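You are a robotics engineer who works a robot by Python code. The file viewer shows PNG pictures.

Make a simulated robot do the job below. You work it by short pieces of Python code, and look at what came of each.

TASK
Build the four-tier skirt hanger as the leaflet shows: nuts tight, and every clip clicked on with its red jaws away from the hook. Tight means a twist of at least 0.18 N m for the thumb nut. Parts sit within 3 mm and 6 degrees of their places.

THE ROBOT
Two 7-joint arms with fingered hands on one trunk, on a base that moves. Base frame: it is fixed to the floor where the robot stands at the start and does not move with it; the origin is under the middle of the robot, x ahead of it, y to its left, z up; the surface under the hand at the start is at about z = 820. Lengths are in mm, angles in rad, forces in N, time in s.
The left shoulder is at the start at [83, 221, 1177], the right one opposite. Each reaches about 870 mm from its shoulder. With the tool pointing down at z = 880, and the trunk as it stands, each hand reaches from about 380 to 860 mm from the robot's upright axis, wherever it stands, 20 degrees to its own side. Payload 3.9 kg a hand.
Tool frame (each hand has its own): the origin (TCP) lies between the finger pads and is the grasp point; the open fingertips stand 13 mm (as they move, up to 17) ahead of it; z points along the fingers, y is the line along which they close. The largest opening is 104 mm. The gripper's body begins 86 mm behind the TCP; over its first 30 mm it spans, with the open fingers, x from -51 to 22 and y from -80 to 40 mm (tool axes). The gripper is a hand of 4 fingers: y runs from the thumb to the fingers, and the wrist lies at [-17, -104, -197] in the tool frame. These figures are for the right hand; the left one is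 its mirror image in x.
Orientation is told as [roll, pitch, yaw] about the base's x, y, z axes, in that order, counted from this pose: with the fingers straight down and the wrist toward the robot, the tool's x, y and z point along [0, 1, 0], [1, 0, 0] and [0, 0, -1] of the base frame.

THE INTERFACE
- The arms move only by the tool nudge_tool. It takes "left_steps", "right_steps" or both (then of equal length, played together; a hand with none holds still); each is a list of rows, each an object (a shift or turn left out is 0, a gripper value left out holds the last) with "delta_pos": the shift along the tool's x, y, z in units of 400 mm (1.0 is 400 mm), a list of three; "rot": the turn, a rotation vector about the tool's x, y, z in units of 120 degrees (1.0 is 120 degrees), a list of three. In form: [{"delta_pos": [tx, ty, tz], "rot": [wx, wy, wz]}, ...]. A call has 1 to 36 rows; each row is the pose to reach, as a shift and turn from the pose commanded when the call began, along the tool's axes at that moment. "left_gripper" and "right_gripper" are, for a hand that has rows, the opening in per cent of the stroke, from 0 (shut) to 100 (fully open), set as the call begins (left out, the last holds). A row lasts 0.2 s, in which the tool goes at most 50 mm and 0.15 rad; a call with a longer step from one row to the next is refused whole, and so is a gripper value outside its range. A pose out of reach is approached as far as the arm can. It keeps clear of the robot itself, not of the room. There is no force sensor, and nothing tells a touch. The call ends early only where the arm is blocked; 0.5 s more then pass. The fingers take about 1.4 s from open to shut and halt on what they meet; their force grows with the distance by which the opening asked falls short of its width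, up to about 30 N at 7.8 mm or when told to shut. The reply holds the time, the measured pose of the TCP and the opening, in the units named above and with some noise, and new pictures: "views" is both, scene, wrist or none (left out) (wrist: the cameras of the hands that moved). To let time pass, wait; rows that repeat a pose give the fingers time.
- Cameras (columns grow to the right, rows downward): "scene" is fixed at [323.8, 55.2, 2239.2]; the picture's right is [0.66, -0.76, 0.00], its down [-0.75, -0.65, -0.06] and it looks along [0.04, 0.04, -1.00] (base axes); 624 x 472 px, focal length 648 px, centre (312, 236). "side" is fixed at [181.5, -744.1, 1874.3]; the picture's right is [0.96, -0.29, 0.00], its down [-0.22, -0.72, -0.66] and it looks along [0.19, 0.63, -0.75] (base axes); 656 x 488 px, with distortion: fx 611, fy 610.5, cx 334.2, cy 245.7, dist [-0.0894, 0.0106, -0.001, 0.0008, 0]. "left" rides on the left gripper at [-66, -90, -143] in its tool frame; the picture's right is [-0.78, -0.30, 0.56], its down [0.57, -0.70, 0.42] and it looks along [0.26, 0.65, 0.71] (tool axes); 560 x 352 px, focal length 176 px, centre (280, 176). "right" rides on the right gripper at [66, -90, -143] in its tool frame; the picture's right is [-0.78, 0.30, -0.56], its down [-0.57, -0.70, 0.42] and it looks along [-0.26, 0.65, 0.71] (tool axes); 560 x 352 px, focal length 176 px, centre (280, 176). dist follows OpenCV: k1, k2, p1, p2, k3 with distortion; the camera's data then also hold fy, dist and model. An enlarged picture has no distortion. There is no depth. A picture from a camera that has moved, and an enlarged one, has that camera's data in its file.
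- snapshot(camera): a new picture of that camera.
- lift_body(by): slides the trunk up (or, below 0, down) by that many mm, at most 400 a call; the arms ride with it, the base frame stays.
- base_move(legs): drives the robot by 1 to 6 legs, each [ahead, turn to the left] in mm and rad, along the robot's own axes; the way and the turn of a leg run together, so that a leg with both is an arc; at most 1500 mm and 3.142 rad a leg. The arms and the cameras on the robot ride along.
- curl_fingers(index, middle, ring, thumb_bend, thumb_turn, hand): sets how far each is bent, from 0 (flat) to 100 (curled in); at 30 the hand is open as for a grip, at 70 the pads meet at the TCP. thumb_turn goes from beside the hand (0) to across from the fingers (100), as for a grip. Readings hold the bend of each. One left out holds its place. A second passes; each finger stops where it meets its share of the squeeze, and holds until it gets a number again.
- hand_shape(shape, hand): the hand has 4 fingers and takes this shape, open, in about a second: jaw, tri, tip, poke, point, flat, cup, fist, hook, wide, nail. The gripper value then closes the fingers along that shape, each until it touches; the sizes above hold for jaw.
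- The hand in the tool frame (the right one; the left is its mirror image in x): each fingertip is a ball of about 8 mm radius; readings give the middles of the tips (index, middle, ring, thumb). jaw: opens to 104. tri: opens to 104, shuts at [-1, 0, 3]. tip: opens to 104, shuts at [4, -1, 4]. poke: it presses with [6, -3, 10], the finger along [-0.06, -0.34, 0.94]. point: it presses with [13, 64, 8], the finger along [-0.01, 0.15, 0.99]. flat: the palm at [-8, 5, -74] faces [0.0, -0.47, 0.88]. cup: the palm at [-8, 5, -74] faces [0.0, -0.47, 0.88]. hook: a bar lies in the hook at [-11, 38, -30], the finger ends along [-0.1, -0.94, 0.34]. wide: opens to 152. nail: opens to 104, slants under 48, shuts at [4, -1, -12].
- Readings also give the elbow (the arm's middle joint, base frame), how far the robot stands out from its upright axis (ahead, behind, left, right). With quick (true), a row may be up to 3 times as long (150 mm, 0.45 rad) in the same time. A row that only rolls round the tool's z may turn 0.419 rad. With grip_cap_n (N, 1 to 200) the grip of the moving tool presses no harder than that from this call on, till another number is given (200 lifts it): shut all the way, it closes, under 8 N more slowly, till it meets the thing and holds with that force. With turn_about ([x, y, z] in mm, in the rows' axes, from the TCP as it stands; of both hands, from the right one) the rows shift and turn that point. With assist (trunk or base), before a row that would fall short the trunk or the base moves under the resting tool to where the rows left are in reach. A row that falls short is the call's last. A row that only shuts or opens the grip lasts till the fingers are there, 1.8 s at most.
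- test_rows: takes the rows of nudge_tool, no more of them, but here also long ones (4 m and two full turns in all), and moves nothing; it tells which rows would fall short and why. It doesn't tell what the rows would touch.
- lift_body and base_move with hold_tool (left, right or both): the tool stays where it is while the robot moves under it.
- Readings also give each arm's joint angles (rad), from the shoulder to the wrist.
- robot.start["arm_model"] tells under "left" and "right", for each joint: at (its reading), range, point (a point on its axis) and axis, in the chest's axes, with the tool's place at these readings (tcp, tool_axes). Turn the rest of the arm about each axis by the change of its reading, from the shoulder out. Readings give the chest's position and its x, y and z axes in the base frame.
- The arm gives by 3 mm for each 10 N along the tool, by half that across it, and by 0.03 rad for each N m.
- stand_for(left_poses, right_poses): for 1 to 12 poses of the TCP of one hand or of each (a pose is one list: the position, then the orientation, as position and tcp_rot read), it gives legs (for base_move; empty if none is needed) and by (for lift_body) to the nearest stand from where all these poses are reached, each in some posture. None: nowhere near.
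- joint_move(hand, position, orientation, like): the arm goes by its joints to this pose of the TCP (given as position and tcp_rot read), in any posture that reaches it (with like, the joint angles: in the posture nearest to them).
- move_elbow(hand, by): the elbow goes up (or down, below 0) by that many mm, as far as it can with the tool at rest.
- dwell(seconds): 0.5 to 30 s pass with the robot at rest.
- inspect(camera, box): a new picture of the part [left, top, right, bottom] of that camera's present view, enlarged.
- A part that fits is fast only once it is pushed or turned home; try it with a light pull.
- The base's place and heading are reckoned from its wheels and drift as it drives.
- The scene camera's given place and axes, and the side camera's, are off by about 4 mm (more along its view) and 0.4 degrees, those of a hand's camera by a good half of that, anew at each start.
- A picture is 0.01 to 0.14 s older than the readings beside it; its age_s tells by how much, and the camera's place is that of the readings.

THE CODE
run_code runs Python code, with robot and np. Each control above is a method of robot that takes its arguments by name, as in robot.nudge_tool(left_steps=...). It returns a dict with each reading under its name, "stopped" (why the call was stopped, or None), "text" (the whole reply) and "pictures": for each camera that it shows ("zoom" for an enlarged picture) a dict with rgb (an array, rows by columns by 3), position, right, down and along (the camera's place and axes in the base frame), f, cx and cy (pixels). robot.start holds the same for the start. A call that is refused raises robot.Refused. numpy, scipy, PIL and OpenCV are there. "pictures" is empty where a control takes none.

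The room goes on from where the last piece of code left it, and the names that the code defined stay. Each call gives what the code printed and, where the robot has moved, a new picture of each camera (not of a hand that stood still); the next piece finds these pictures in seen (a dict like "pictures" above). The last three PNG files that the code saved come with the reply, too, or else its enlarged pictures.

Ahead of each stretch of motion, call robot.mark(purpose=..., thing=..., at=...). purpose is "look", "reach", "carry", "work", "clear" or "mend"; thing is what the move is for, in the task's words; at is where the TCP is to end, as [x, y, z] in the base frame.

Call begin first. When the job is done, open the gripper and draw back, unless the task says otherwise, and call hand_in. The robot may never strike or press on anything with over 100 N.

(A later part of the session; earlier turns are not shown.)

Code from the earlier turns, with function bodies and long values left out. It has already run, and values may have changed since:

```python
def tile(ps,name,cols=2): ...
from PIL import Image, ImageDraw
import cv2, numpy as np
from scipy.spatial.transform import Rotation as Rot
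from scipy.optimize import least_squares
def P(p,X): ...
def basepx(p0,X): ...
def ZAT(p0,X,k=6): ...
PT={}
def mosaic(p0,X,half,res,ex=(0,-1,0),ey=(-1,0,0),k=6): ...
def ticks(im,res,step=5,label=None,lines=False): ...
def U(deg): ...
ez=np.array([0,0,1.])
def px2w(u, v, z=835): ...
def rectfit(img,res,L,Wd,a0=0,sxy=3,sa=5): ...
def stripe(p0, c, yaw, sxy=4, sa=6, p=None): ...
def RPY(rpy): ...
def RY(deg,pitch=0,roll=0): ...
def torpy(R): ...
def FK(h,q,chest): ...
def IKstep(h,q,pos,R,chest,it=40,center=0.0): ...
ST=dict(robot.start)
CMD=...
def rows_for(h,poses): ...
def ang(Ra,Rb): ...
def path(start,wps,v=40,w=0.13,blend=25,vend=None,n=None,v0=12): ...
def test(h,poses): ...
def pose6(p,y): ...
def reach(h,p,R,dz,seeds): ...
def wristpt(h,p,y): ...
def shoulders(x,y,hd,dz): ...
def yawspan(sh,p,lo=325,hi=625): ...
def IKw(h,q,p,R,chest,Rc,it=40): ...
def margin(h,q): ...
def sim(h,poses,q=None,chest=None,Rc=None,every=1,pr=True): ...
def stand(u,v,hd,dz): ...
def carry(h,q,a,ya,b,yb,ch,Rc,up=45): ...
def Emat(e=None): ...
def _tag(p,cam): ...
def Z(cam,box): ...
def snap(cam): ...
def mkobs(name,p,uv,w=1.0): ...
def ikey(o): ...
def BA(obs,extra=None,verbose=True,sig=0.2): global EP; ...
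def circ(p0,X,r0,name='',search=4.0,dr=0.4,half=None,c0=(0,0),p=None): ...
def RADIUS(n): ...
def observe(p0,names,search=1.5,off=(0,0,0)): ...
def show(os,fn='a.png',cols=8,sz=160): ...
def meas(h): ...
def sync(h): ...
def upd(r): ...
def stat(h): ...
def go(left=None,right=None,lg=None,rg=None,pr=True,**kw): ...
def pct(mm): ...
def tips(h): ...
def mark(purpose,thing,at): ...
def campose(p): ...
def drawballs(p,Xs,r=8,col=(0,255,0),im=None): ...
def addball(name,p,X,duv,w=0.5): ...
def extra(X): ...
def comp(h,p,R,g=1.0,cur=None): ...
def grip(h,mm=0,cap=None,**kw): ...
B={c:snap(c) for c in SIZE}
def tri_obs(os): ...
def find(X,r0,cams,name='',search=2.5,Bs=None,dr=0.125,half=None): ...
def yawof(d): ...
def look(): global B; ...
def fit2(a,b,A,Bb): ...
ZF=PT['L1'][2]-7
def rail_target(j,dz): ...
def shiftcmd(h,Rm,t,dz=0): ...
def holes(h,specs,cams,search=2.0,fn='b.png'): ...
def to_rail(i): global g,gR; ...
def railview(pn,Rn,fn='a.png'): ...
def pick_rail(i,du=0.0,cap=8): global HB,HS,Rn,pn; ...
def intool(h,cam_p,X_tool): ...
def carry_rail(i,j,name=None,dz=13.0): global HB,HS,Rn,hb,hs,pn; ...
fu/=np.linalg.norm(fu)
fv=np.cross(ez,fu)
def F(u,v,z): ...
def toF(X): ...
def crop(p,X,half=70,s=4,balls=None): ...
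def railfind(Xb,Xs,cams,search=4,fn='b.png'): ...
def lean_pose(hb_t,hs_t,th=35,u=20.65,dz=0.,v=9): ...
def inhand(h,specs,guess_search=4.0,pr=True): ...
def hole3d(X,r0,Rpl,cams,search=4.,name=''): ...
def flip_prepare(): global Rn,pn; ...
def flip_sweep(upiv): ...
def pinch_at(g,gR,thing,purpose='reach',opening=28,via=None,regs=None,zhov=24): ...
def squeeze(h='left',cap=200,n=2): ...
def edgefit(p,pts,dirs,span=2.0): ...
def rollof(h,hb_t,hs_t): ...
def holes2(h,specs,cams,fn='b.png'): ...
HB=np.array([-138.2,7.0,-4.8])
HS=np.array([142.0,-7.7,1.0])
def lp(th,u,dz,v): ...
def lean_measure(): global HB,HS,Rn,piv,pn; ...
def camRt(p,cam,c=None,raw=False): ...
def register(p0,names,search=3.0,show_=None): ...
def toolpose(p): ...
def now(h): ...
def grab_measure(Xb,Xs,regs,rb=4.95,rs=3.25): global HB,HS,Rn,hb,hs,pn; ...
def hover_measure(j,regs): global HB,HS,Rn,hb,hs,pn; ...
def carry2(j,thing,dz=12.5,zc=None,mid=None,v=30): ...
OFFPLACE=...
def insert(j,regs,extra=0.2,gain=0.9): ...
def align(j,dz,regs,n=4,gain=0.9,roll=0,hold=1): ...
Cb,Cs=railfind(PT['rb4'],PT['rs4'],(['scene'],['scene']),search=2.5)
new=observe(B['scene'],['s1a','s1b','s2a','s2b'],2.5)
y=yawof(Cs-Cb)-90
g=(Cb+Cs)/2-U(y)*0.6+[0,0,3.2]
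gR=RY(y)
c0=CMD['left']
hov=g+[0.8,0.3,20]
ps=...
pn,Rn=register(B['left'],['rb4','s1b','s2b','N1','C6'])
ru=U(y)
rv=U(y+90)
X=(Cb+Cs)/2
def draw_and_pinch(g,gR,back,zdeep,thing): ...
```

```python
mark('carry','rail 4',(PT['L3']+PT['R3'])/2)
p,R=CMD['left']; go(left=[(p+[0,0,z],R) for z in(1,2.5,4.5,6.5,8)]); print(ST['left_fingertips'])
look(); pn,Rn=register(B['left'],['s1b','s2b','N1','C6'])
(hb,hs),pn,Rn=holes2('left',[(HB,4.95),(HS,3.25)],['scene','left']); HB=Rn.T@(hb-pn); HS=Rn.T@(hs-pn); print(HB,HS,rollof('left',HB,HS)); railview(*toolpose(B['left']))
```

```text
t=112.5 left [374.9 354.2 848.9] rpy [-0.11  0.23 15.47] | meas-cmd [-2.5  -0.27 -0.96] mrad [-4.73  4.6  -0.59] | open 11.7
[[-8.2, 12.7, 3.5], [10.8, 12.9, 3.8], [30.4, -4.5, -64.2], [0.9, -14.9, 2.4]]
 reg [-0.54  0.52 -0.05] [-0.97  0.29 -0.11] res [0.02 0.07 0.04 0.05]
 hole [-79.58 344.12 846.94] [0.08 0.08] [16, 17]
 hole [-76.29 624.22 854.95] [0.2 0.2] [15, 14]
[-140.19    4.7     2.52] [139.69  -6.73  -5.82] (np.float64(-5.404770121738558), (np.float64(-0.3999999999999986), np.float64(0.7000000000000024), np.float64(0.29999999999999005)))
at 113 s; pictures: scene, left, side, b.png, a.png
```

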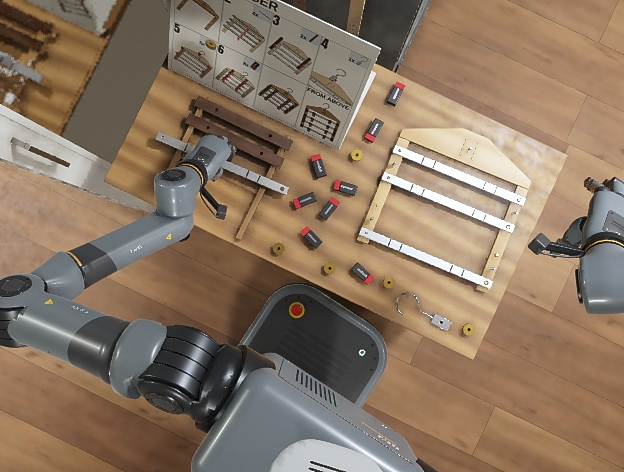

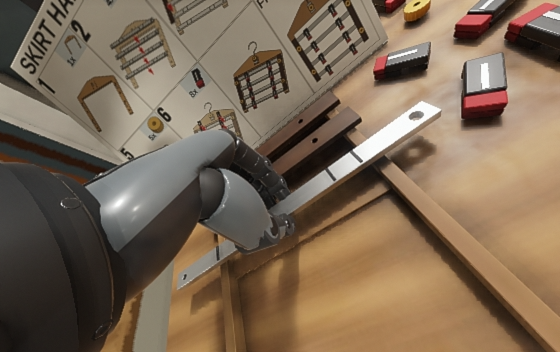

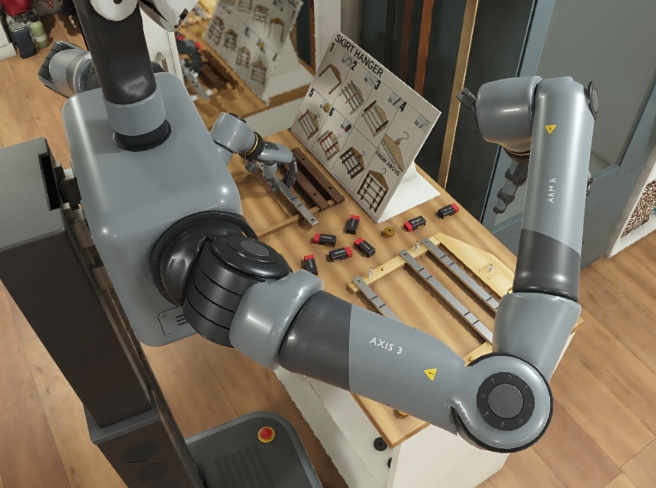

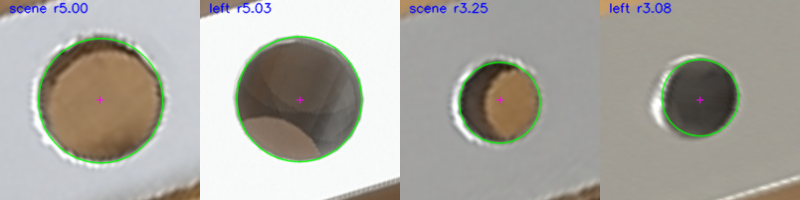

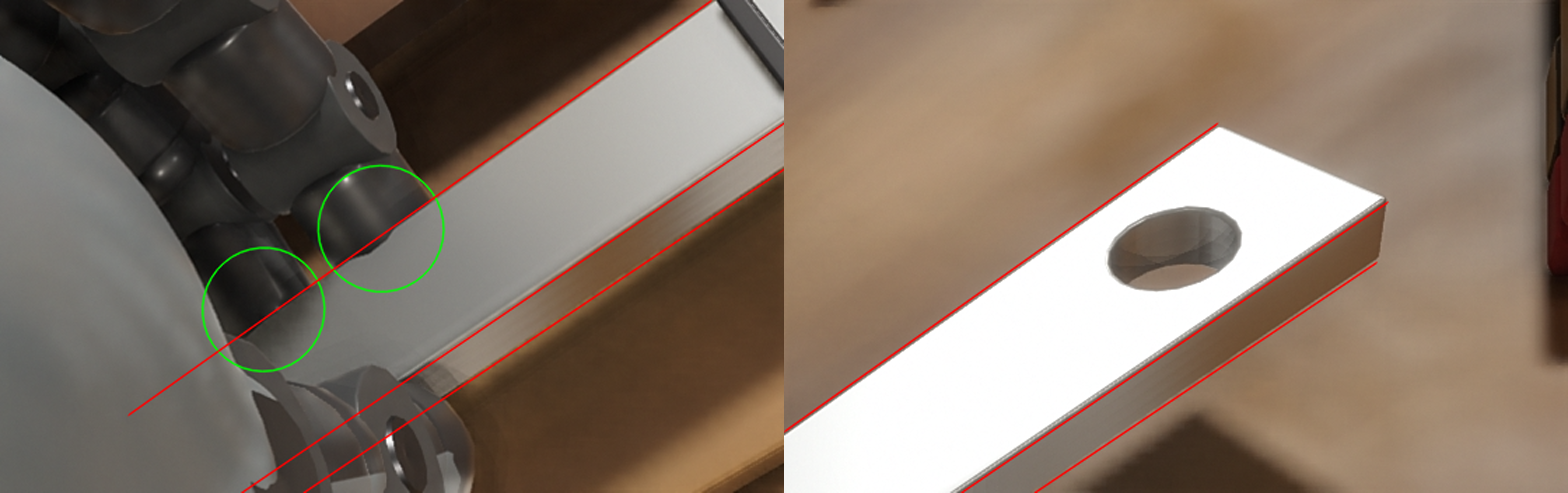

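```python
def carry3(tp,tR,thing,zc,mid,v=32,roll=0):
    c0=CMD['left']; tp=tp-OFFPLACE[0]; tR=Rot.from_rotvec(-OFFPLACE[1]).as_matrix()@tR
    w=[(np.r_[c0[0][:2],zc],c0[1]),(np.r_[mid,zc],tR),(np.r_[tp[:2],zc],tR),(tp,tR)]
    ps=path(c0,w,v=v,blend=16,vend=4,v0=6)
    print(len(ps),test('left',ps)['text'].split('\n')[0])
    mark('carry',thing,tp-[0,0,12]); go(left=ps); print(ST['left_fingertips'])
tp,tR=rail_target(3,12); Rr=Rot.from_rotvec(fv*np.radians(-4)).as_matrix(); c=tp+tR@(HB+HS)/2; tp=c+Rr@(tp-c); tR=Rr@tR
print(tp,np.degrees(torpy(tR)))
carry3(tp,tR,'rail 4',886,(CMD['left'][0][:2]+tp[:2])/2)
hover_measure(3,['RA','RB','LB'])
```

```text
[572.12 -89.72 851.19] [-1.55 -3.9  16.23]
20 every row is in reach
t=117.0 left [571.7 -90.1 850.2] rpy [-1.83 -3.78 16.21] | meas-cmd [-1.92 -1.08 -1.29] mrad [-5.26  3.61 -3.13] | open 11.7
[[-8.2, 12.7, 3.5], [10.8, 12.9, 3.8], [30.2, -3.8, -65.3], [1.4, -14.5, 2.2]]
 reg [-0.92  0.16  0.12] [-0.9   1.09 -1.13] res [0.16 0.08 0.75]
 hole [ -35.98 -140.32  854.32] [0. 0.] [18, 15]
 hole [-30.35 140.26 851.42] [0.1 0.1] [19, 13]
[-140.4     1.91    1.99] [140.13  -3.69  -3.77] err big [-3.77 -0.07 14.61] small [ 2.3   0.09 11.72] roll -2.2440664308672336
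at 117 s; pictures: scene, left, side, b.png
```

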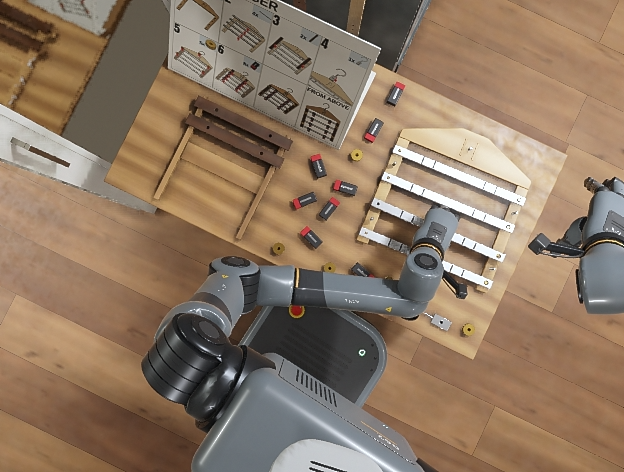

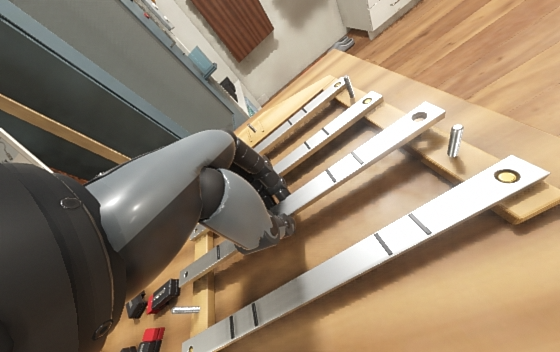

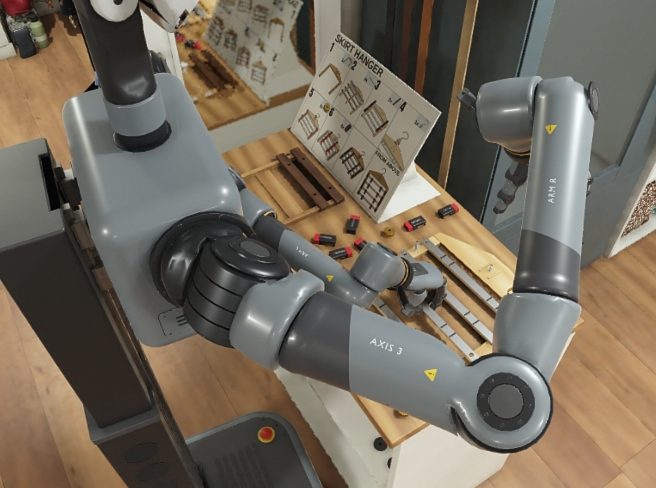

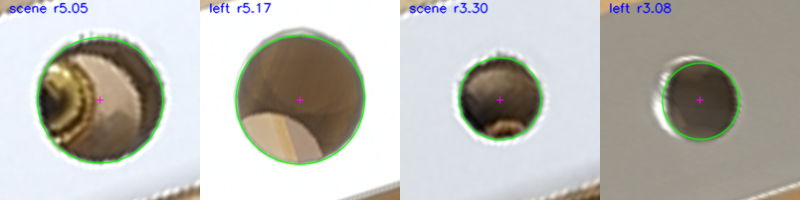

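```python
align(3,9.0,['RA','RB','R2'][:2]+['L2'][:0]+['LB'],5,0.9,1.5)
```

```text
t=118.0 left [573.  -89.  847.5] rpy [-0.92 -2.46 17.13] | meas-cmd [-1.25 -0.27 -0.8 ] mrad [ 2.51  2.34 -5.56] | open 11.7
 reg [-0.33 -0.66  1.35] [-0.69  0.73 -0.11] res [0.05 0.06 0.08]
 hole [ -32.82 -139.23  848.56] [0.08 0.08] [18, 16]
 hole [-31.71 141.27 848.7 ] [0.02 0.02] [19, 14]
[-139.98    1.5     1.28] [140.44  -3.68  -3.62] err big [-0.61  1.02  8.85] small [0.95 1.1  9.  ] roll -2.2439502846288493
at 118 s; pictures: scene, left, side, b.png
```

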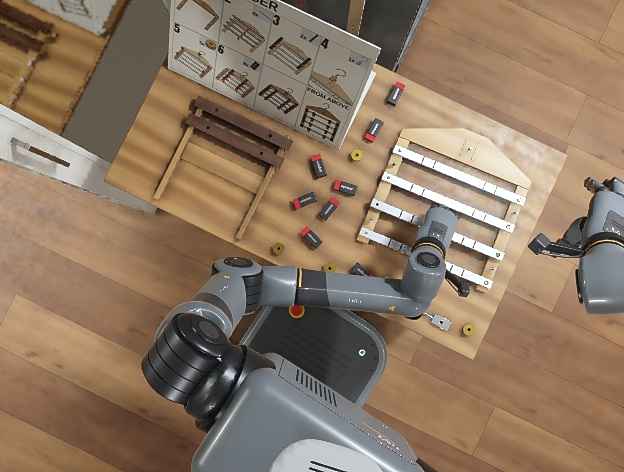

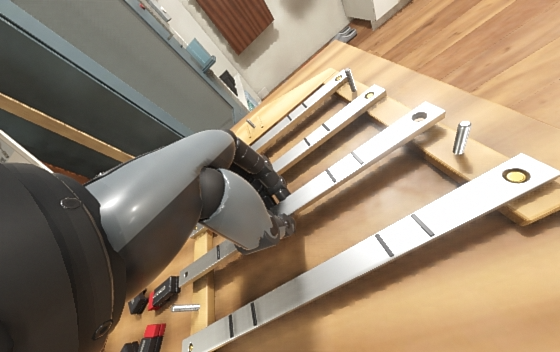

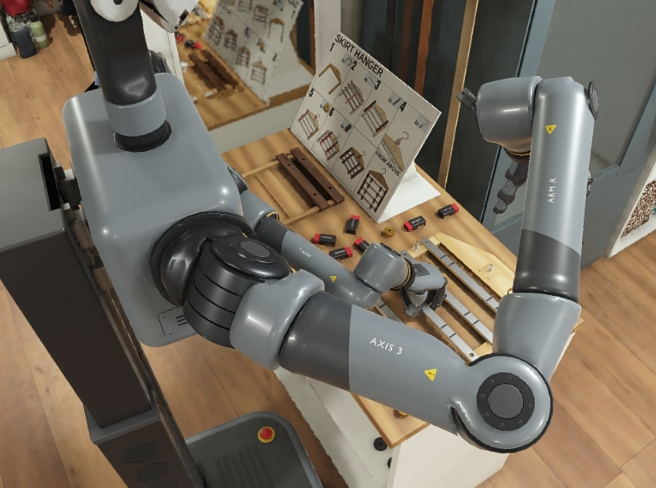

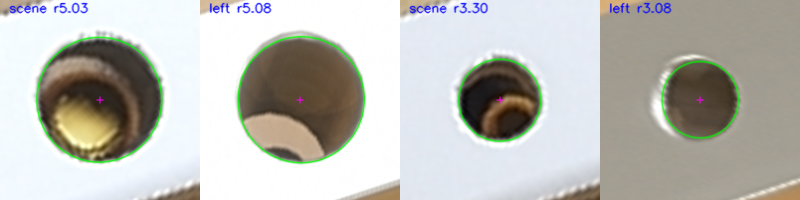

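```python
p,R=CMD['left']; D=(hb[2]+hs[2])/2-(ZF+8); R2=Rot.from_rotvec([0,0,0.0035]).as_matrix()@R; p2=p-fv*0.8-fu*0.2
go(left=[(p2+[0,0,-z],R2) for z in(0.3,2,5,D+0.2)])
hover_measure(3,['RA','RB','LB']); tile([ZAT(B['left'],hb),ZAT(B['left'],hs)],'a.png')
```

```text
t=119.3 left [572.9 -89.8 839.4] rpy [-0.92 -2.46 17.7 ] | meas-cmd [-1.41 -0.25 -0.84] mrad [2.49 2.36 0.94] | open 11.7
 reg [-0.33 -0.21  1.16] [-0.38  0.3  -1.34] res [1.37 0.23 0.16]
 hole [ -33.14 -140.52  841.03] [0.05 0.05] [19, 18]
 hole [-33.64 139.95 842.57] [0. 0.] [19, 13]
[-140.36    1.44    1.88] [140.02  -3.32  -3.84] err big [-0.93 -0.27  1.32] small [-0.98 -0.23  2.87] roll -2.2484054380799026
at 119 s; pictures: scene, left, side, b.png, a.png
```

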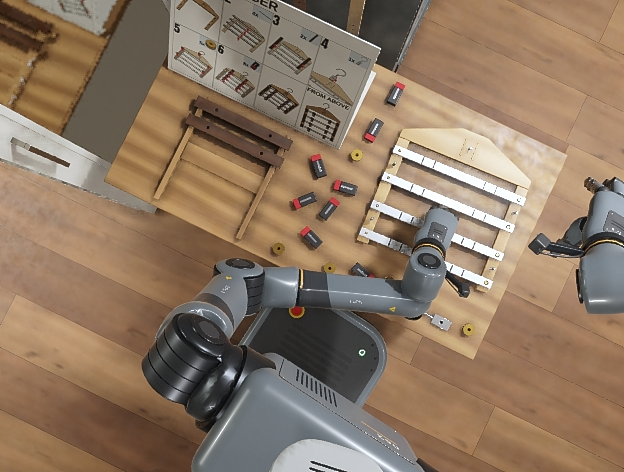

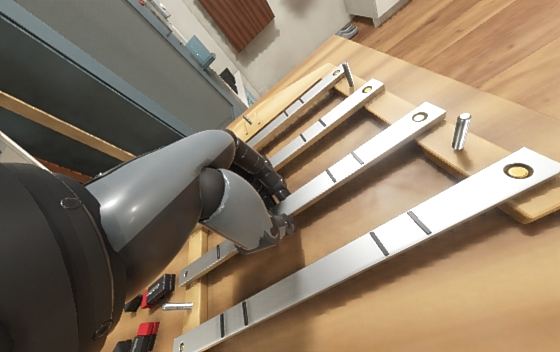

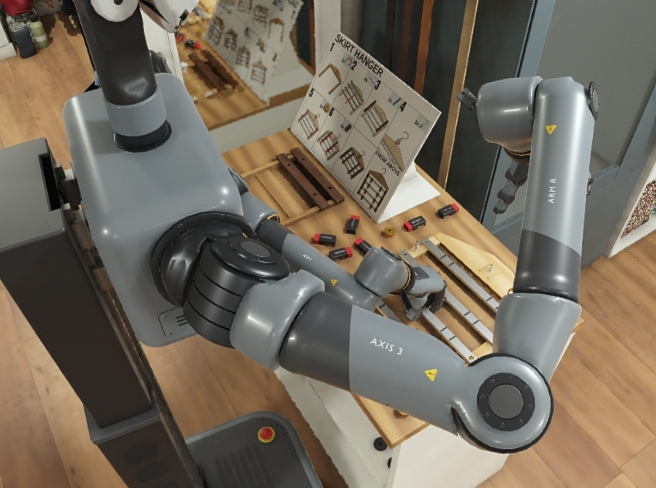

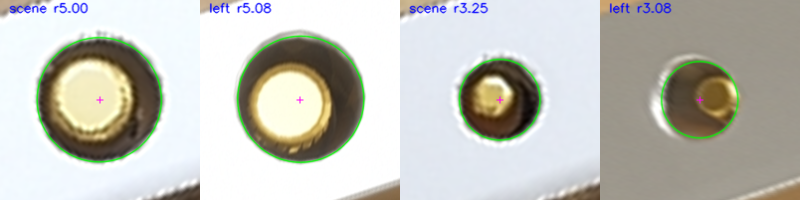

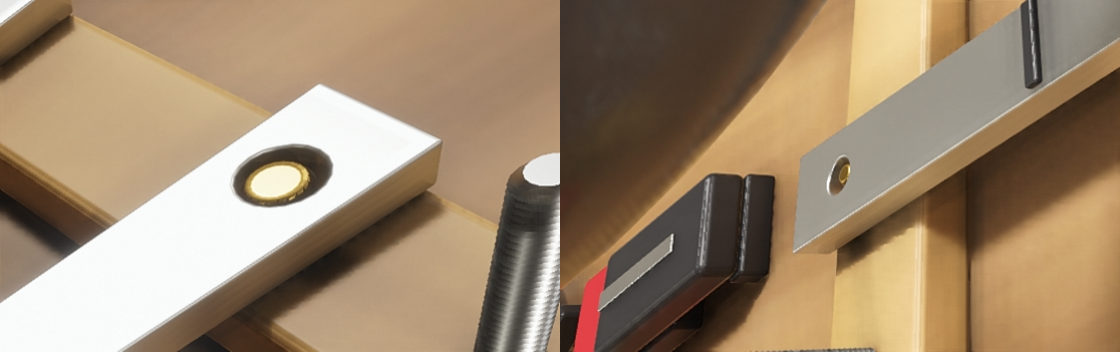

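```python
Sb,Sa=[find(PT[n],3.72,['scene'],n,2.5)[0]['Y'] for n in('s1b','s1a')]; print(Sb-PT['s1b'],Sa-PT['s1a'])
y=yawof(Sa-Sb)-90; ru=U(y); rv=U(y+90)
im=mosaic(B['scene'],(Sb+Sa)/2+ru*25,(130,65),0.22,-rv,-ru); Image.fromarray(ticks(im,0.22,5)).save('b.png')
g=(Sb+Sa)/2-ru*1.1+[0,0,7.0]; gR=RY(y)
c0=CMD['left']; hov=g+[1.2,0,17]
ps=[c0,c0]+path(c0,[(np.r_[c0[0][:2],890],c0[1]),(np.r_[(c0[0][:2]+g[:2])/2+[-25,-10],892],RY(17)),(np.r_[hov[:2],888],gR),(hov,gR)],blend=22,vend=8,v0=8)
print(test('left',ps)['text'].split('\n')[0])
mark('reach','first cover strip',g); go(left=ps,lg=pct(28)); print(ST['left_fingertips'])
look(); pn,Rn=register(B['left'],['s1b','s2b','N1','C3','C2']); print(pn-g)
new=observe(B['scene'],['H','RA','LA','LB','RB'],1.5); print([(o['name'],o['Y']-PT[o['name']]) for o in new])
im=mosaic(B['scene'],F(15,0,841),(170,150),0.33,-fv,-fu); Image.fromarray(ticks(im,0.33,10)).save('a.png')
```

```text
[-0.06  0.02  0.  ] [-0.06 -0.06  0.  ]
every row is in reach
t=124.3 left [428.1 369.8 865.3] rpy [ 0.11  0.34 15.36] | meas-cmd [-1.78  0.35 -0.67] mrad [0.35 6.31 3.02] | open 29.6
[[-9.0, 21.6, 3.9], [11.1, 21.1, 3.7], [30.6, -7.0, -54.2], [0.8, -22.2, 1.7]]
 reg [ 0.23  0.73 -0.9 ] [-0.86 -0.04  0.99] res [0.05 0.03 0.03 0.11 0.04]
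[-0.08 -0.04 16.8 ]
[('H', array([-0.02, -0.02,  0.  ])), ('RA', array([ 0.02, -0.02,  0.  ])), ('LA', array([-0.14,  0.14,  0.  ])), ('LB', array([0.06, 0.1 , 0.  ])), ('RB', array([-0.02,  0.06,  0.  ]))]
at 124 s; pictures: scene, left, side, b.png, a.png
```

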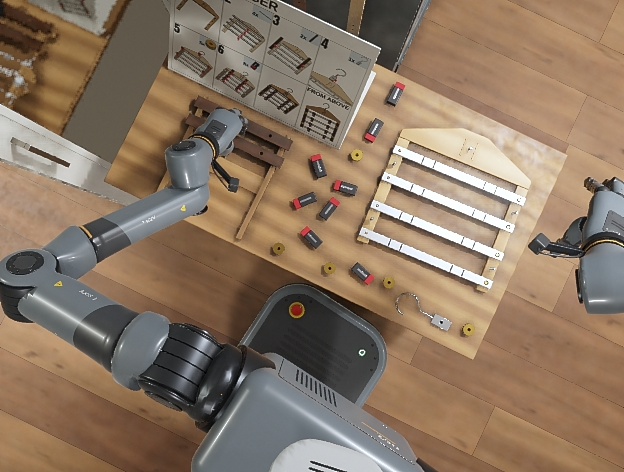

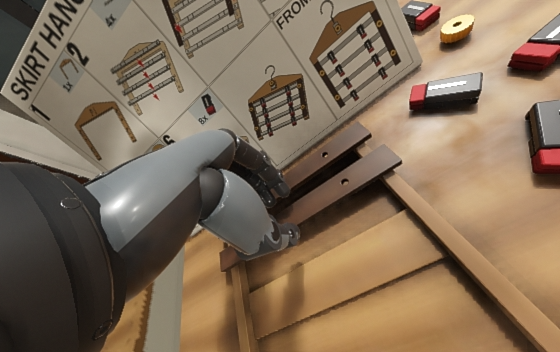

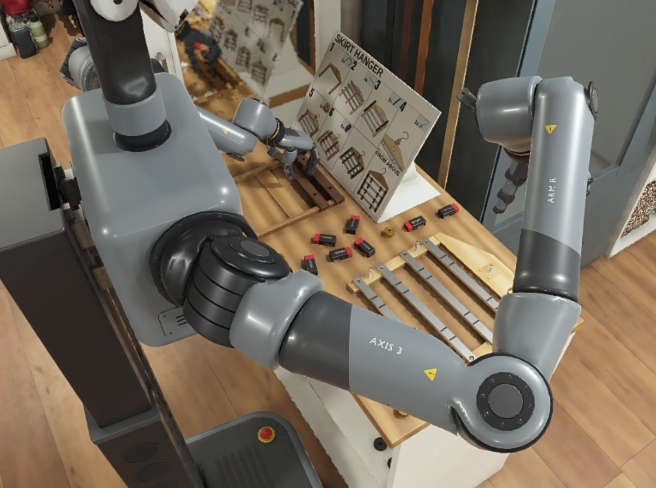

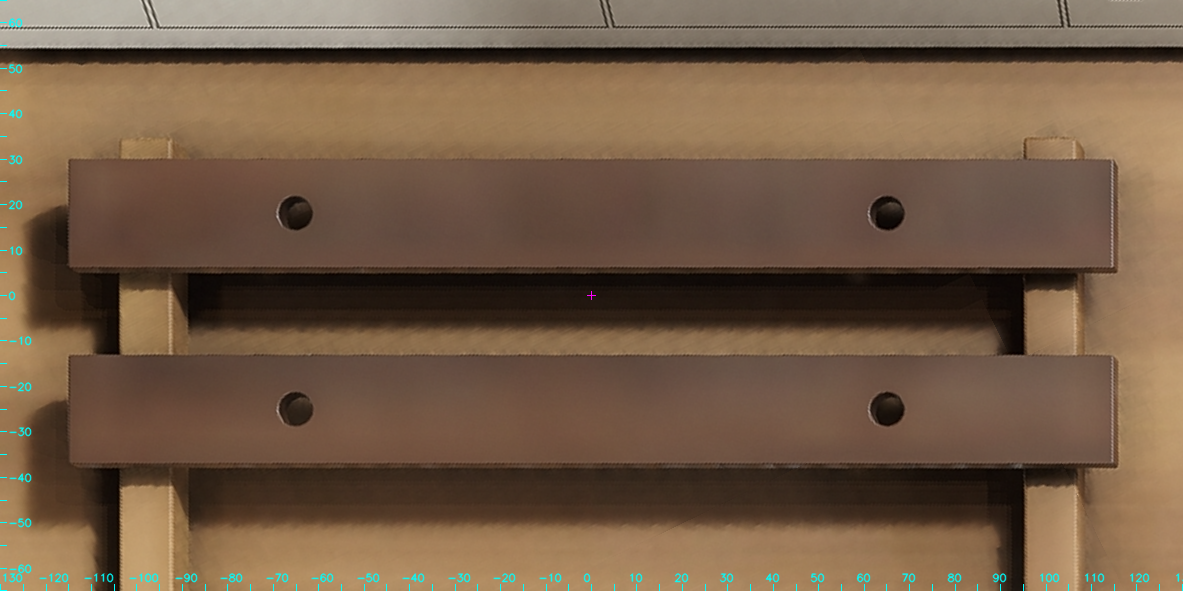

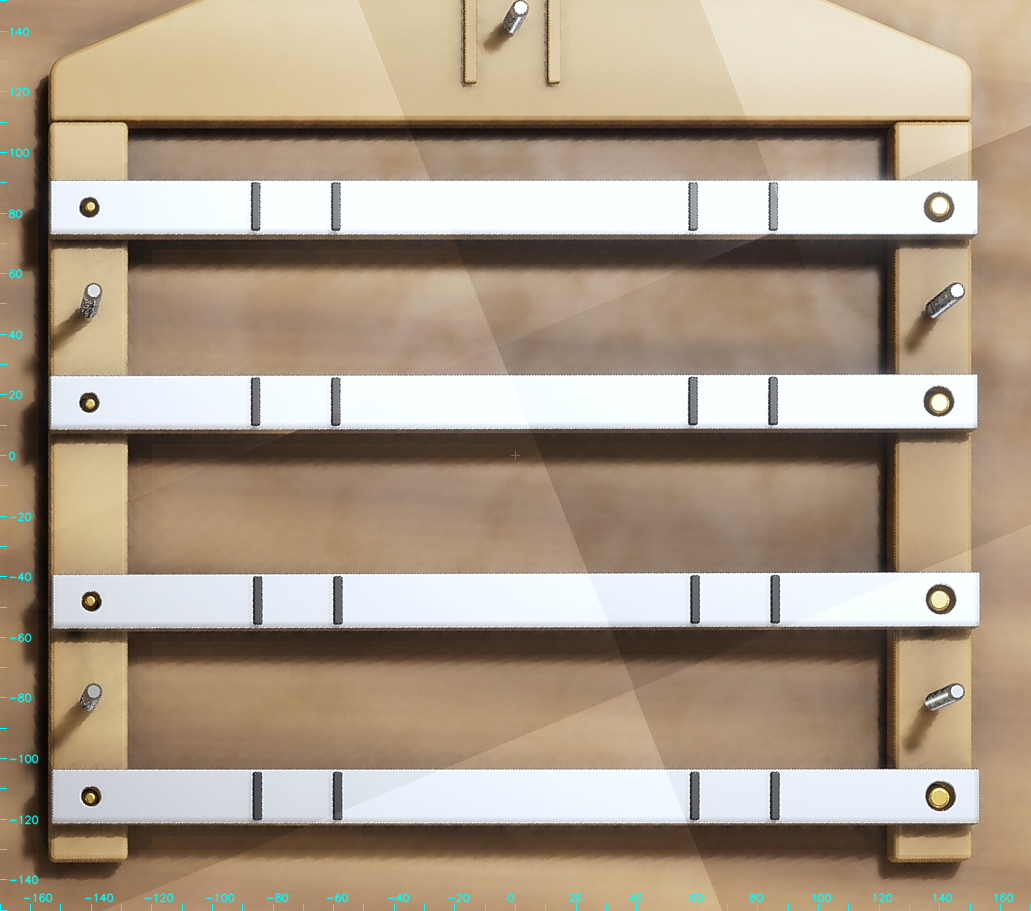

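```python
tg=comp('left',g,gR,0.9,cur=(pn,Rn)); p,R=tg
prof=[(0,7),(0,1),(-2.5,-0.8),(-6,-3.2),(-10,-5.8),(-14,-8.0),(-16,-8.5),(-14,-8.5)]
mark('reach','first cover strip',g-ru*14+[0,0,-8.5])
go(left=[(p+ru*a+ez*b,R) for a,b in prof]); print(ST['left_fingertips'],now('left')[0]-g)
look(); ob=find(Sb-ru*11,3.72,['scene','left','side'],'b',8); oa=find(Sa-ru*11,3.72,['scene'],'a',8); show(ob+oa,'b.png',4,200)
print([(o['Y']-Sb)@ru for o in ob],[(o['Y']-Sa)@ru for o in oa])
new=observe(B['scene'],['s2a','s2b'],2.5); print([(o['name'],o['Y']-PT[o['name']]) for o in new])
tile([Z('left',[215,165,355,255])],'a.png',1)
```

```text
t=126.2 left [413.5 366.9 840.5] rpy [-0.11 -0.34 14.73] | meas-cmd [-2.82  1.08 -0.15] mrad [ 0.78 -0.83 -5.59] | open 29.6
[[-9.0, 21.6, 3.9], [11.6, 22.3, 4.2], [30.6, -7.0, -54.2], [0.8, -22.2, 1.7]] [-14.32  -2.54  -8.23]
[np.float64(-15.174657907145416), np.float64(-13.585299736501053), np.float64(-15.14982613105582)] [np.float64(-4.6993669747238265)]
[('s2a', array([-0.06, -0.1 ,  0.  ])), ('s2b', array([ 0.02, -0.02,  0.  ]))]
at 126 s; pictures: scene, left, side, b.png, a.png
```

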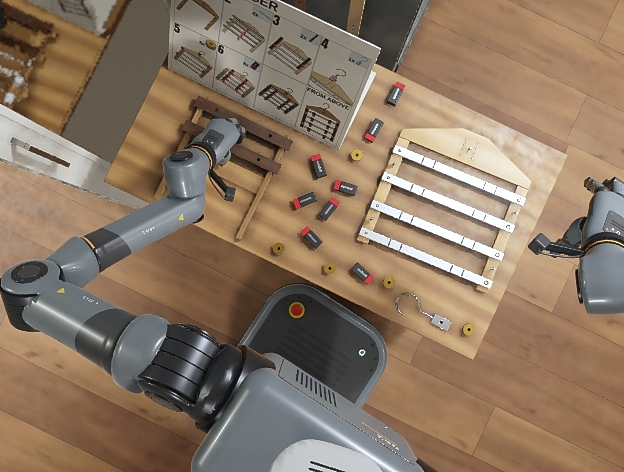

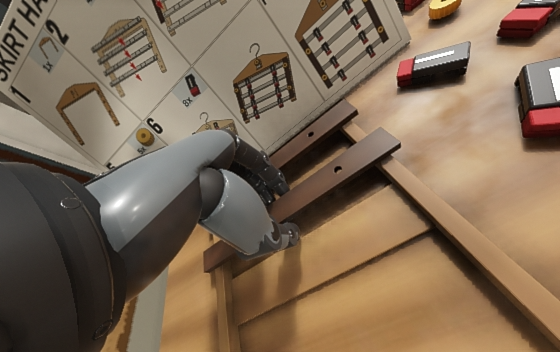

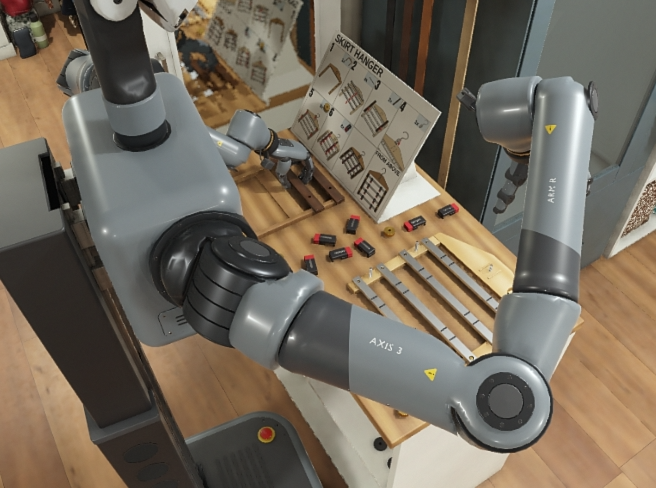

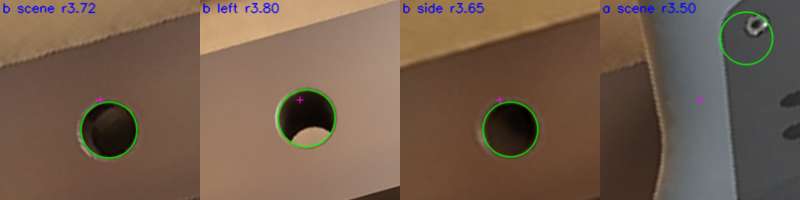

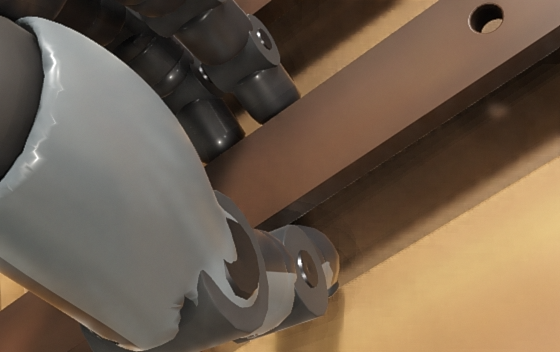

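```python
src='''
def box_edges(dims,R,t,o,sil=True):
    """edges (object coords) of a box with top face at z=0, depth +z down; seen from o"""
    L,W,T=dims; lo=np.array([-L/2,-W/2,0]); hi=np.array([L/2,W/2,T]); oc=R.T@(o-t); E=[]
    for a in range(3):
        b,c=[k for k in range(3) if k!=a]
        for sb in(0,1):
            for sc in(0,1):
                fb=(oc[b]>hi[b]) if sb else (oc[b]<lo[b]); fc=(oc[c]>hi[c]) if sc else (oc[c]<lo[c])
                if (fb!=fc) or (fb and fc and not sil):
                    p=np.zeros(3); p[b]=hi[b] if sb else lo[b]; p[c]=hi[c] if sc else lo[c]; q=p.copy(); p[a]=lo[a]; q[a]=hi[a]
                    if a!=2: E.append((p,q))
    return E
def boxfit(dims,R,t,views,holes_=(),spans=(3.0,1.5,0.8),fn='a.png',prior=(3,3,3,.06,.06,.06),bev=0.15):
    """views: list of (cam, x0, x1): part of the box's length used in that camera. holes_: (obj point, obs)"""
    pics=[]; dims2=(dims[0]-bev,dims[1]-bev,dims[2]); Ri,ti=R.copy(),t.copy()
    for c,x0,x1 in views:
        p=ZAT(B[c],t+R@np.array([(x0+x1)/2,0,dims[2]/2]))
        if p is not None: pics.append((p,x0,x1,cv2.GaussianBlur(np.sqrt(np.asarray(p['rgb']).astype(np.float32)),(0,0),0.8)))
    for span in spans:
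        M=[]
        for p,x0,x1,im in pics:
            o=camRt(p,p['cam'])[1]
            for a,b in box_edges(dims2,R,t,o):
                a,b=a.copy(),b.copy()
                if abs(a[0]-b[0])>1: a[0]=max(a[0]+2,x0); b[0]=min(b[0]-2,x1)
                elif not(x0-1<=a[0]<=x1+1): continue
                else: a[1]+=2; b[1]-=2
                Ls=np.linalg.norm(b-a); n=max(1,int(Ls/6))
                for k in range(n):
                    X=a+(b-a)*((k+np.linspace(.1,.9,7))/n)[:,None]; W=t+X@R.T; uv=P(p,W)
                    if uv.min()<4 or uv[:,0].max()>im.shape[1]-4 or uv[:,1].max()>im.shape[0]-4: continue
                    d=uv[-1]-uv[0]; d/=np.linalg.norm(d); nr=np.array([-d[1],d[0]]); mm=np.linalg.norm(W[3]-o)/p['f']
                    Rc_=camRt(p,p['cam'])[0]; mm=((W[3]-o)@Rc_[:,2])/p['f']
                    s=np.arange(-span/mm,span/mm+.01,.2); q=(uv[:,None,:]+s[None,:,None]*nr-.5).astype(np.float32)
                    v=cv2.remap(im,q[...,0],q[...,1],1).mean(0); gm=np.linalg.norm(np.gradient(v,axis=0),axis=1)*np.exp(-.5*(s*mm/span)**2)
                    i=gm.argmax()
                    if 0<i<len(s)-1 and gm[i]>0.03: M.append((p,X[3],uv[3]+s[i]*nr,nr,mm))
        def f(x):
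            Rn_=R@Rot.from_rotvec(x[3:]).as_matrix(); tn=t+x[:3]
            r=[((P(p,tn+Rn_@X)-uv)@nr)*mm/.25 for p,X,uv,nr,mm in M]
            for X,ob in holes_:
                Rc_,o=camRt(ob['pose'],ob['cam']); q=(tn+Rn_@X-o)@Rc_; r+=list((q[:2]/q[2]-ob['n'])*q[2]/.12)
            return np.r_[r,(tn-ti)/np.array(prior[:3]),Rot.from_matrix(Ri.T@Rn_).as_rotvec()/np.array(prior[3:])]
        s=least_squares(f,np.zeros(6),x_scale=[1,1,1,.01,.01,.01],loss='cauchy',f_scale=1.5,max_nfev=25)
        R,t=R@Rot.from_rotvec(s.x[3:]).as_matrix(),t+s.x[:3]
    r=f(np.zeros(6))[:len(M)]; ims=[]
    for p,x0,x1,_ in pics:
        im=np.ascontiguousarray(np.asarray(p['rgb']).astype(np.uint8)).copy()
        for a,b in box_edges(dims,R,t,camRt(p,p['cam'])[1],False):
            W=t+np.linspace(a,b,12)@R.T; cv2.polylines(im,[np.round((P(p,W)-.5)*16).astype(np.int32)],False,(0,255,0),1,cv2.LINE_AA,4)
        for (pp,X,uv,nr,mm),rr in zip(M,r):
            if pp is p: cv2.circle(im,tuple(int(a) for a in np.round((uv-.5)*16)),32,(255,0,0) if abs(rr)>2 else (0,0,255),-1,cv2.LINE_AA,4)
        ims.append(im)
    tile(ims,fn,2 if len(ims)<5 else 3); print(' boxfit: %d edges, inliers %d, rms %.2f'%(len(M),(abs(r)<2).sum(),.25*np.sqrt(np.mean(r[abs(r)<2]**2))))
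    return R,t
def rel(pn,Rn,R,t): return Rn.T@R,Rn.T@(t-pn)
def rv_deg(R): return np.degrees(Rot.from_matrix(R).as_rotvec())
'''
open('lib19.py','w').write(src); exec(src)
squeeze(n=4)
look(); pn,Rn=register(B['left'],['s2b','N1','C3','C2','C6']); print(pn-g)
SD=(230,24,8); t0=(Sa+Sb)/2-ru*15.1
ob=find(Sb-ru*15,3.72,['scene','left','side'],'b',6); print(tri_obs(ob))
Ro,to=boxfit(SD,gR,t0,[('scene',-115,-25),('scene',75,115),('left',-115,-60),('left',-60,-20),('left',85,115),('side',-115,-25)],[(np.array([-65.,0,0]),o) for o in ob],spans=(5,2.5,1.2,.8))
RH,tH=rel(pn,Rn,Ro,to); print(tH,rv_deg(RH))
```

```text
t=127.7 left [413.7 367.1 840.7] rpy [-0.11 -0.34 14.73] | meas-cmd [-2.62  1.28  0.05] mrad [ 0.78 -0.83 -5.59] | open 18.1
[[-8.2, 15.9, 4.0], [11.8, 15.5, 2.6], [29.8, -7.1, -61.9], [0.0, -17.8, 2.0]]
 reg [-1.    0.13 -0.25] [-0.55 -0.01 -0.6 ] res [0.02 0.03]
[-14.2   -2.32  -8.11]
(array([431.49, 303.12, 842.59]), [0.08766468990971629, 0.14327771405630632, 0.08006922460680588])
 boxfit: 113 edges, inliers 113, rms 0.11
[-1.27 -1.42 -1.72] [ 1.61 -0.15 -1.33]
at 128 s; pictures: scene, left, side, a.png
```

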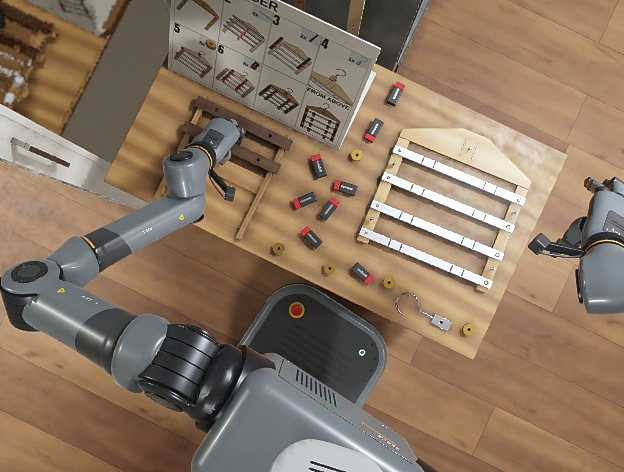

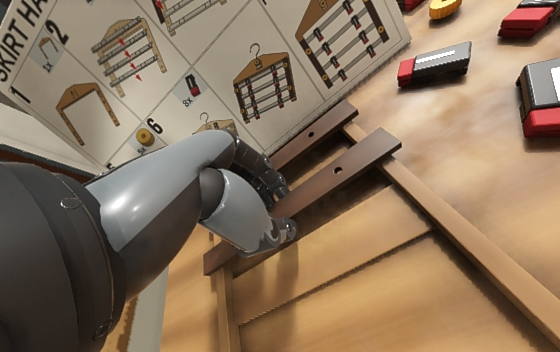

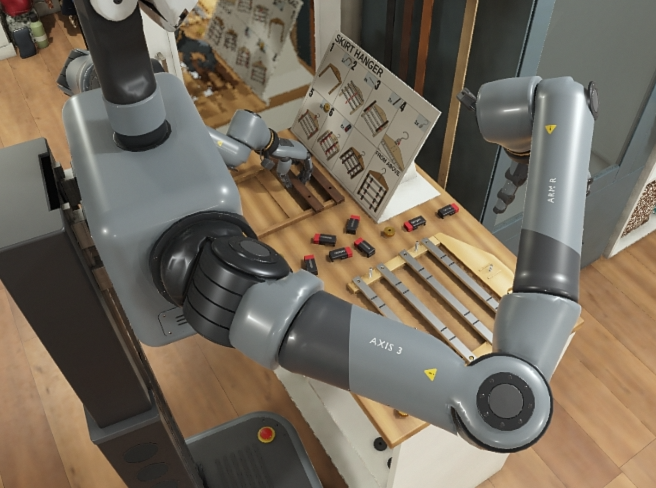

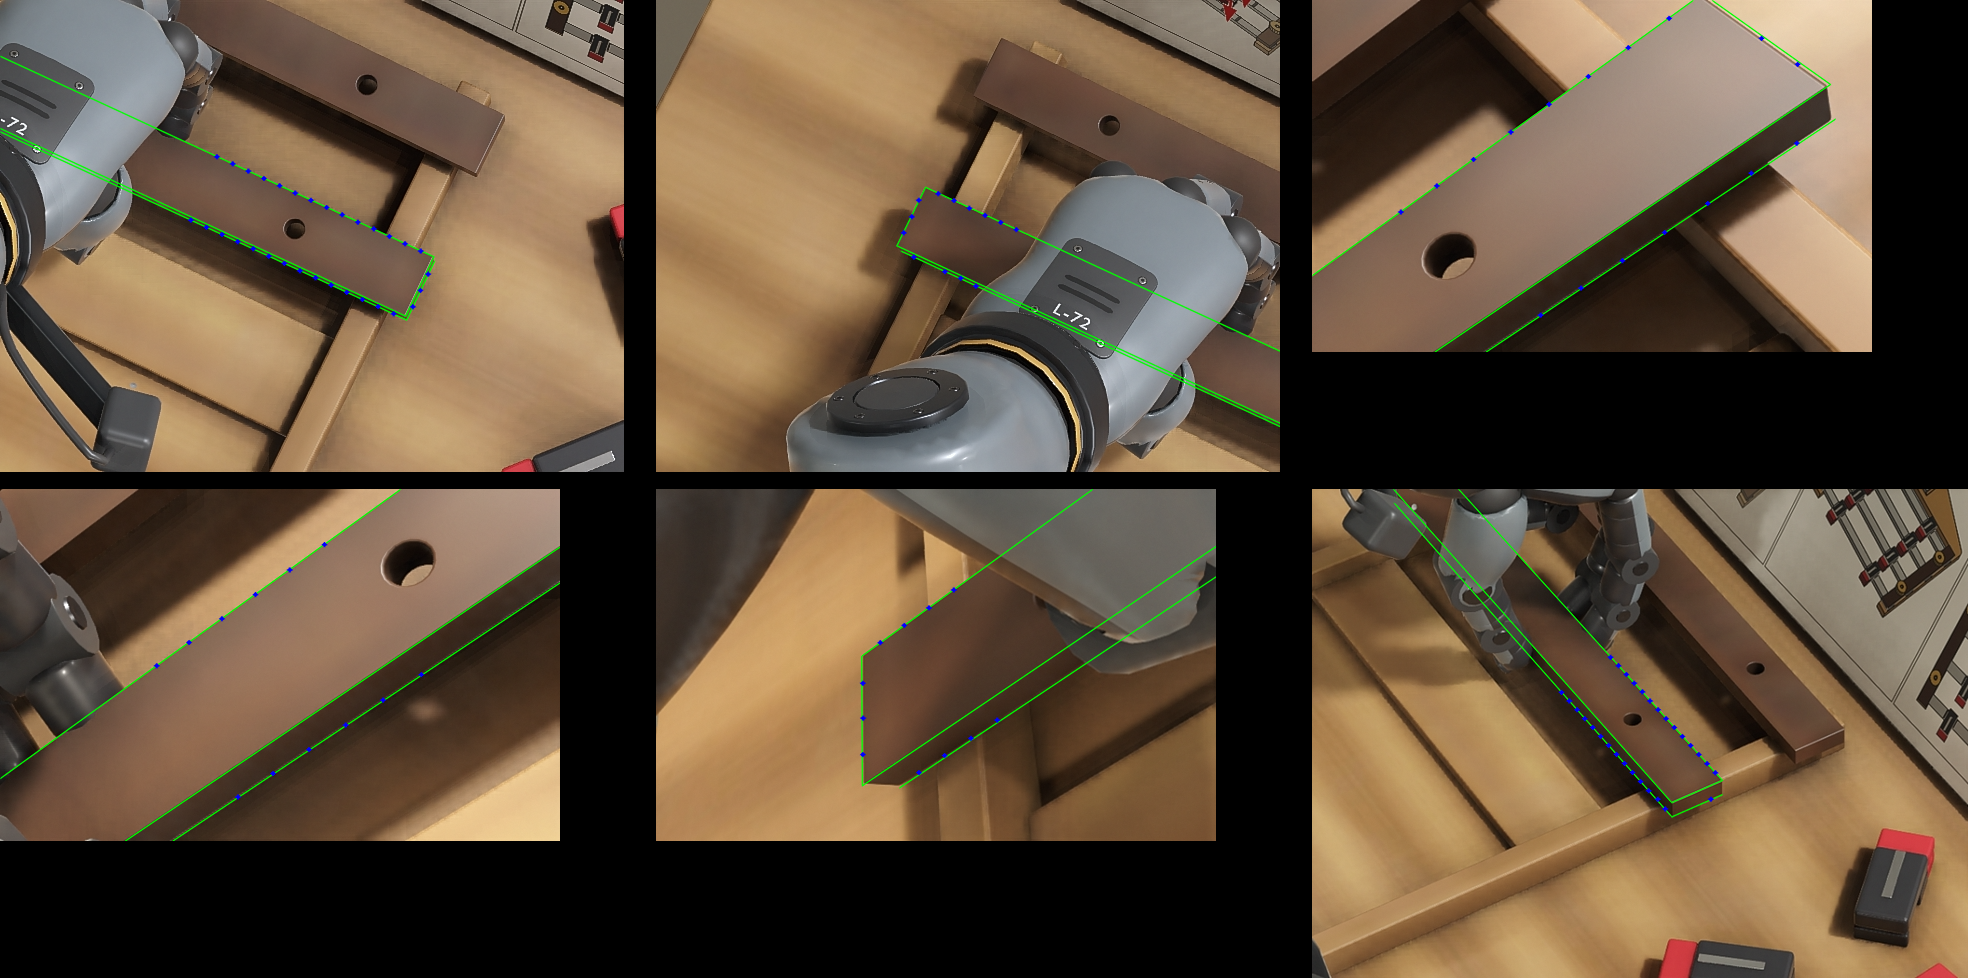

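```python
import re, os
look()
from PIL import Image
im=mosaic(B['scene'],[540,50,830],(420,300),0.7); Image.fromarray(im).save('a.png')
Image.fromarray(np.asarray(B['left']['rgb']).astype(np.uint8)).resize((1120,704),Image.BICUBIC).save('b.png')
Image.fromarray(np.asarray(B['side']['rgb']).astype(np.uint8)).resize((1312,976),Image.BICUBIC).save('c.png')
print({k:np.round(v,1).tolist() for k,v in PT.items()})
print(CMD['left'][0],np.degrees(torpy(CMD['left'][1])))
print({k:v for k,v in ST.items() if k not in('text','arm_model')})
```

```text
{'L4': [464.6, 22.1, 839.7], 'R4': [553.9, -243.8, 839.7], 'L3': [526.4, 42.7, 839.7], 'R3': [615.8, -223.1, 839.7], 'L2': [588.1, 63.3, 839.8], 'R2': [677.4, -202.6, 839.7], 'L1': [649.8, 83.8, 839.8], 'R1': [739.0, -181.8, 839.7], 'LB': [495.4, 32.4, 862.3], 'LA': [619.0, 73.6, 862.3], 'RB': [584.4, -233.6, 862.3], 'RA': [707.9, -192.3, 862.3], 'H': [753.3, -29.2, 852.3], 'N1': [582.3, 148.4, 834.2], 'N2': [315.6, 142.6, 834.2], 'N3': [356.3, 30.7, 834.2], 'N4': [417.1, -86.3, 834.2], 'N5': [453.5, -282.6, 834.2], 'HK': [426.6, -228.2, 828.8], 'rb1': [300.7, 189.2, 842.0], 'rb2': [342.3, 200.6, 842.0], 'rb3': [383.8, 211.9, 842.0], 'rb4': [425.3, 223.2, 842.0], 'rs1': [226.9, 459.6, 842.0], 'rs2': [268.4, 470.9, 842.0], 'rs3': [309.9, 482.2, 842.0], 'rs4': [351.4, 493.7, 842.0], 's1a': [412.8, 432.6, 842.0], 's2a': [454.4, 444.0, 842.0], 's1b': [446.8, 306.9, 842.0], 's2b': [488.4, 318.3, 842.0], 'C1': [741.2, 172.2, 836.8], 'C2': [651.3, 156.4, 836.8], 'C3': [508.5, 194.5, 836.8], 'C4': [514.8, 119.4, 836.8], 'C5': [453.6, 117.2, 836.8], 'C6': [434.0, 168.1, 836.8], 'C7': [380.6, 103.1, 836.8], 'C8': [394.6, -28.3, 836.8], 'Tl0': [284.7, 319.9, 885.4], 'Tl1': [279.9, 339.0, 886.2], 'Tr0': [710.6, -177.7, 1241.4], 'Tr1': [715.1, -200.5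, 1240.6]}
[416.32 365.82 840.65] [-0.15 -0.29 15.05]
{'stopped': None, 'time': 127.7, 'left_position': [413.7, 367.1, 840.7], 'left_tcp_rot': [-0.002, -0.006, 0.257], 'left_opening': 18.1, 'left_shape': 'tri', 'left_bend': [64.0, 65.0, 100.0, 61.0, 100.0], 'left_fingertips': [[-8.2, 15.9, 4.0], [11.8, 15.5, 2.6], [29.8, -7.1, -61.9], [0.0, -17.8, 2.0]], 'left_joint angles': [-0.435, 1.187, -0.429, 1.834, 0.126, -0.426, 1.119], 'left_elbow': [17.4, 355.7, 1229.8], 'right_position': [655.6, -198.0, 1243.4], 'right_tcp_rot': [-0.003, 0.001, 0.142], 'right_opening': 103.7, 'right_shape': 'jaw', 'right_bend': [30.0, 30.0, 30.0, 30.0, 98.0], 'right_fingertips': [[11.8, 59.1, 3.0], [-11.4, 60.4, 3.7], [-35.1, 59.9, -0.3], [0.1, -60.1, 0.6]], 'right_joint angles': [1.002, 1.121, -0.532, 1.89, -2.066, 1.574, -2.346], 'right_elbow': [417.3, -518.6, 1321.7], 'trunk travel left (down, up)': [-792.0, 148.0], 'robot x, y, heading': [80.1, -123.4, 0.139], 'stands out': [636.0, 244.0, 557.0, 517.0], 'chest position': [80.1, -125.4, 1340.3], 'chest axes': [[0.9901, 0.1406, -0.0001], [-0.1406, 0.9901, -0.0001], [0.0001, 0.0001, 1.0]], 'pictures': {'scene': {'position': array([ 323.8,   55.2, 2239.2]), 'right': array([ 0.66, -0.76,  0.  ]), 'down': array([-0.75, -0.65, -0.06]), 'along': array([ 0.04,  0.04, -1.  ]), 'f': 648.4, 'cx': 312.0, 'cy': 236.0, 'age_s': 0.083, 'rgb': array([[[ 55,  33,  17],
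        [ 69,  43,  23],
        [105,  74,  47],
        ...,
        [172, 134,  97],
        [171, 134,  98],
        [170, 134,  98]],

       [[ 62,  39,  23],
        [ 91,  65,  44],
        [112,  82,  56],
        ...,
        [171, 134,  97],
        [172, 136, 100],
        [170, 135,  99]],

       [[ 67,  43,  27],
        [ 66,  40,  23],
        [ 80,  51,  30],
        ...,
        [173, 135,  99],
        [173, 136, 101],
        [171, 135, 100]],

       ...,

       [[150, 112,  80],
        [149, 113,  79],
        [149, 114,  80],
        ...,
        [ 18,  17,  18],
        [ 17,  16,  17],
        [ 18,  17,  17]],

       [[150, 112,  78],
        [150, 113,  79],
        [150, 113,  79],
        ...,
        [ 13,  13,  14],
        [ 18,  17,  17],
        [ 19,  18,  17]],

       [[155, 115,  82],
        [154, 116,  83],
        [151, 114,  80],
        ...,
        [ 14,  15,  16],
        [ 17,  17,  17],
        [ 18,  18,  17]]], shape=(472, 624, 3), dtype=uint8)}}, 'stopped in leg 3': "the robot was blocked (the scanner: something stands in the base's way); the commanded pose is now the measured one", "left joints allow a turn about the tool's z of": [5.585, -3.665]}
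at 128 s; pictures: a.png, b.png, c.png
```

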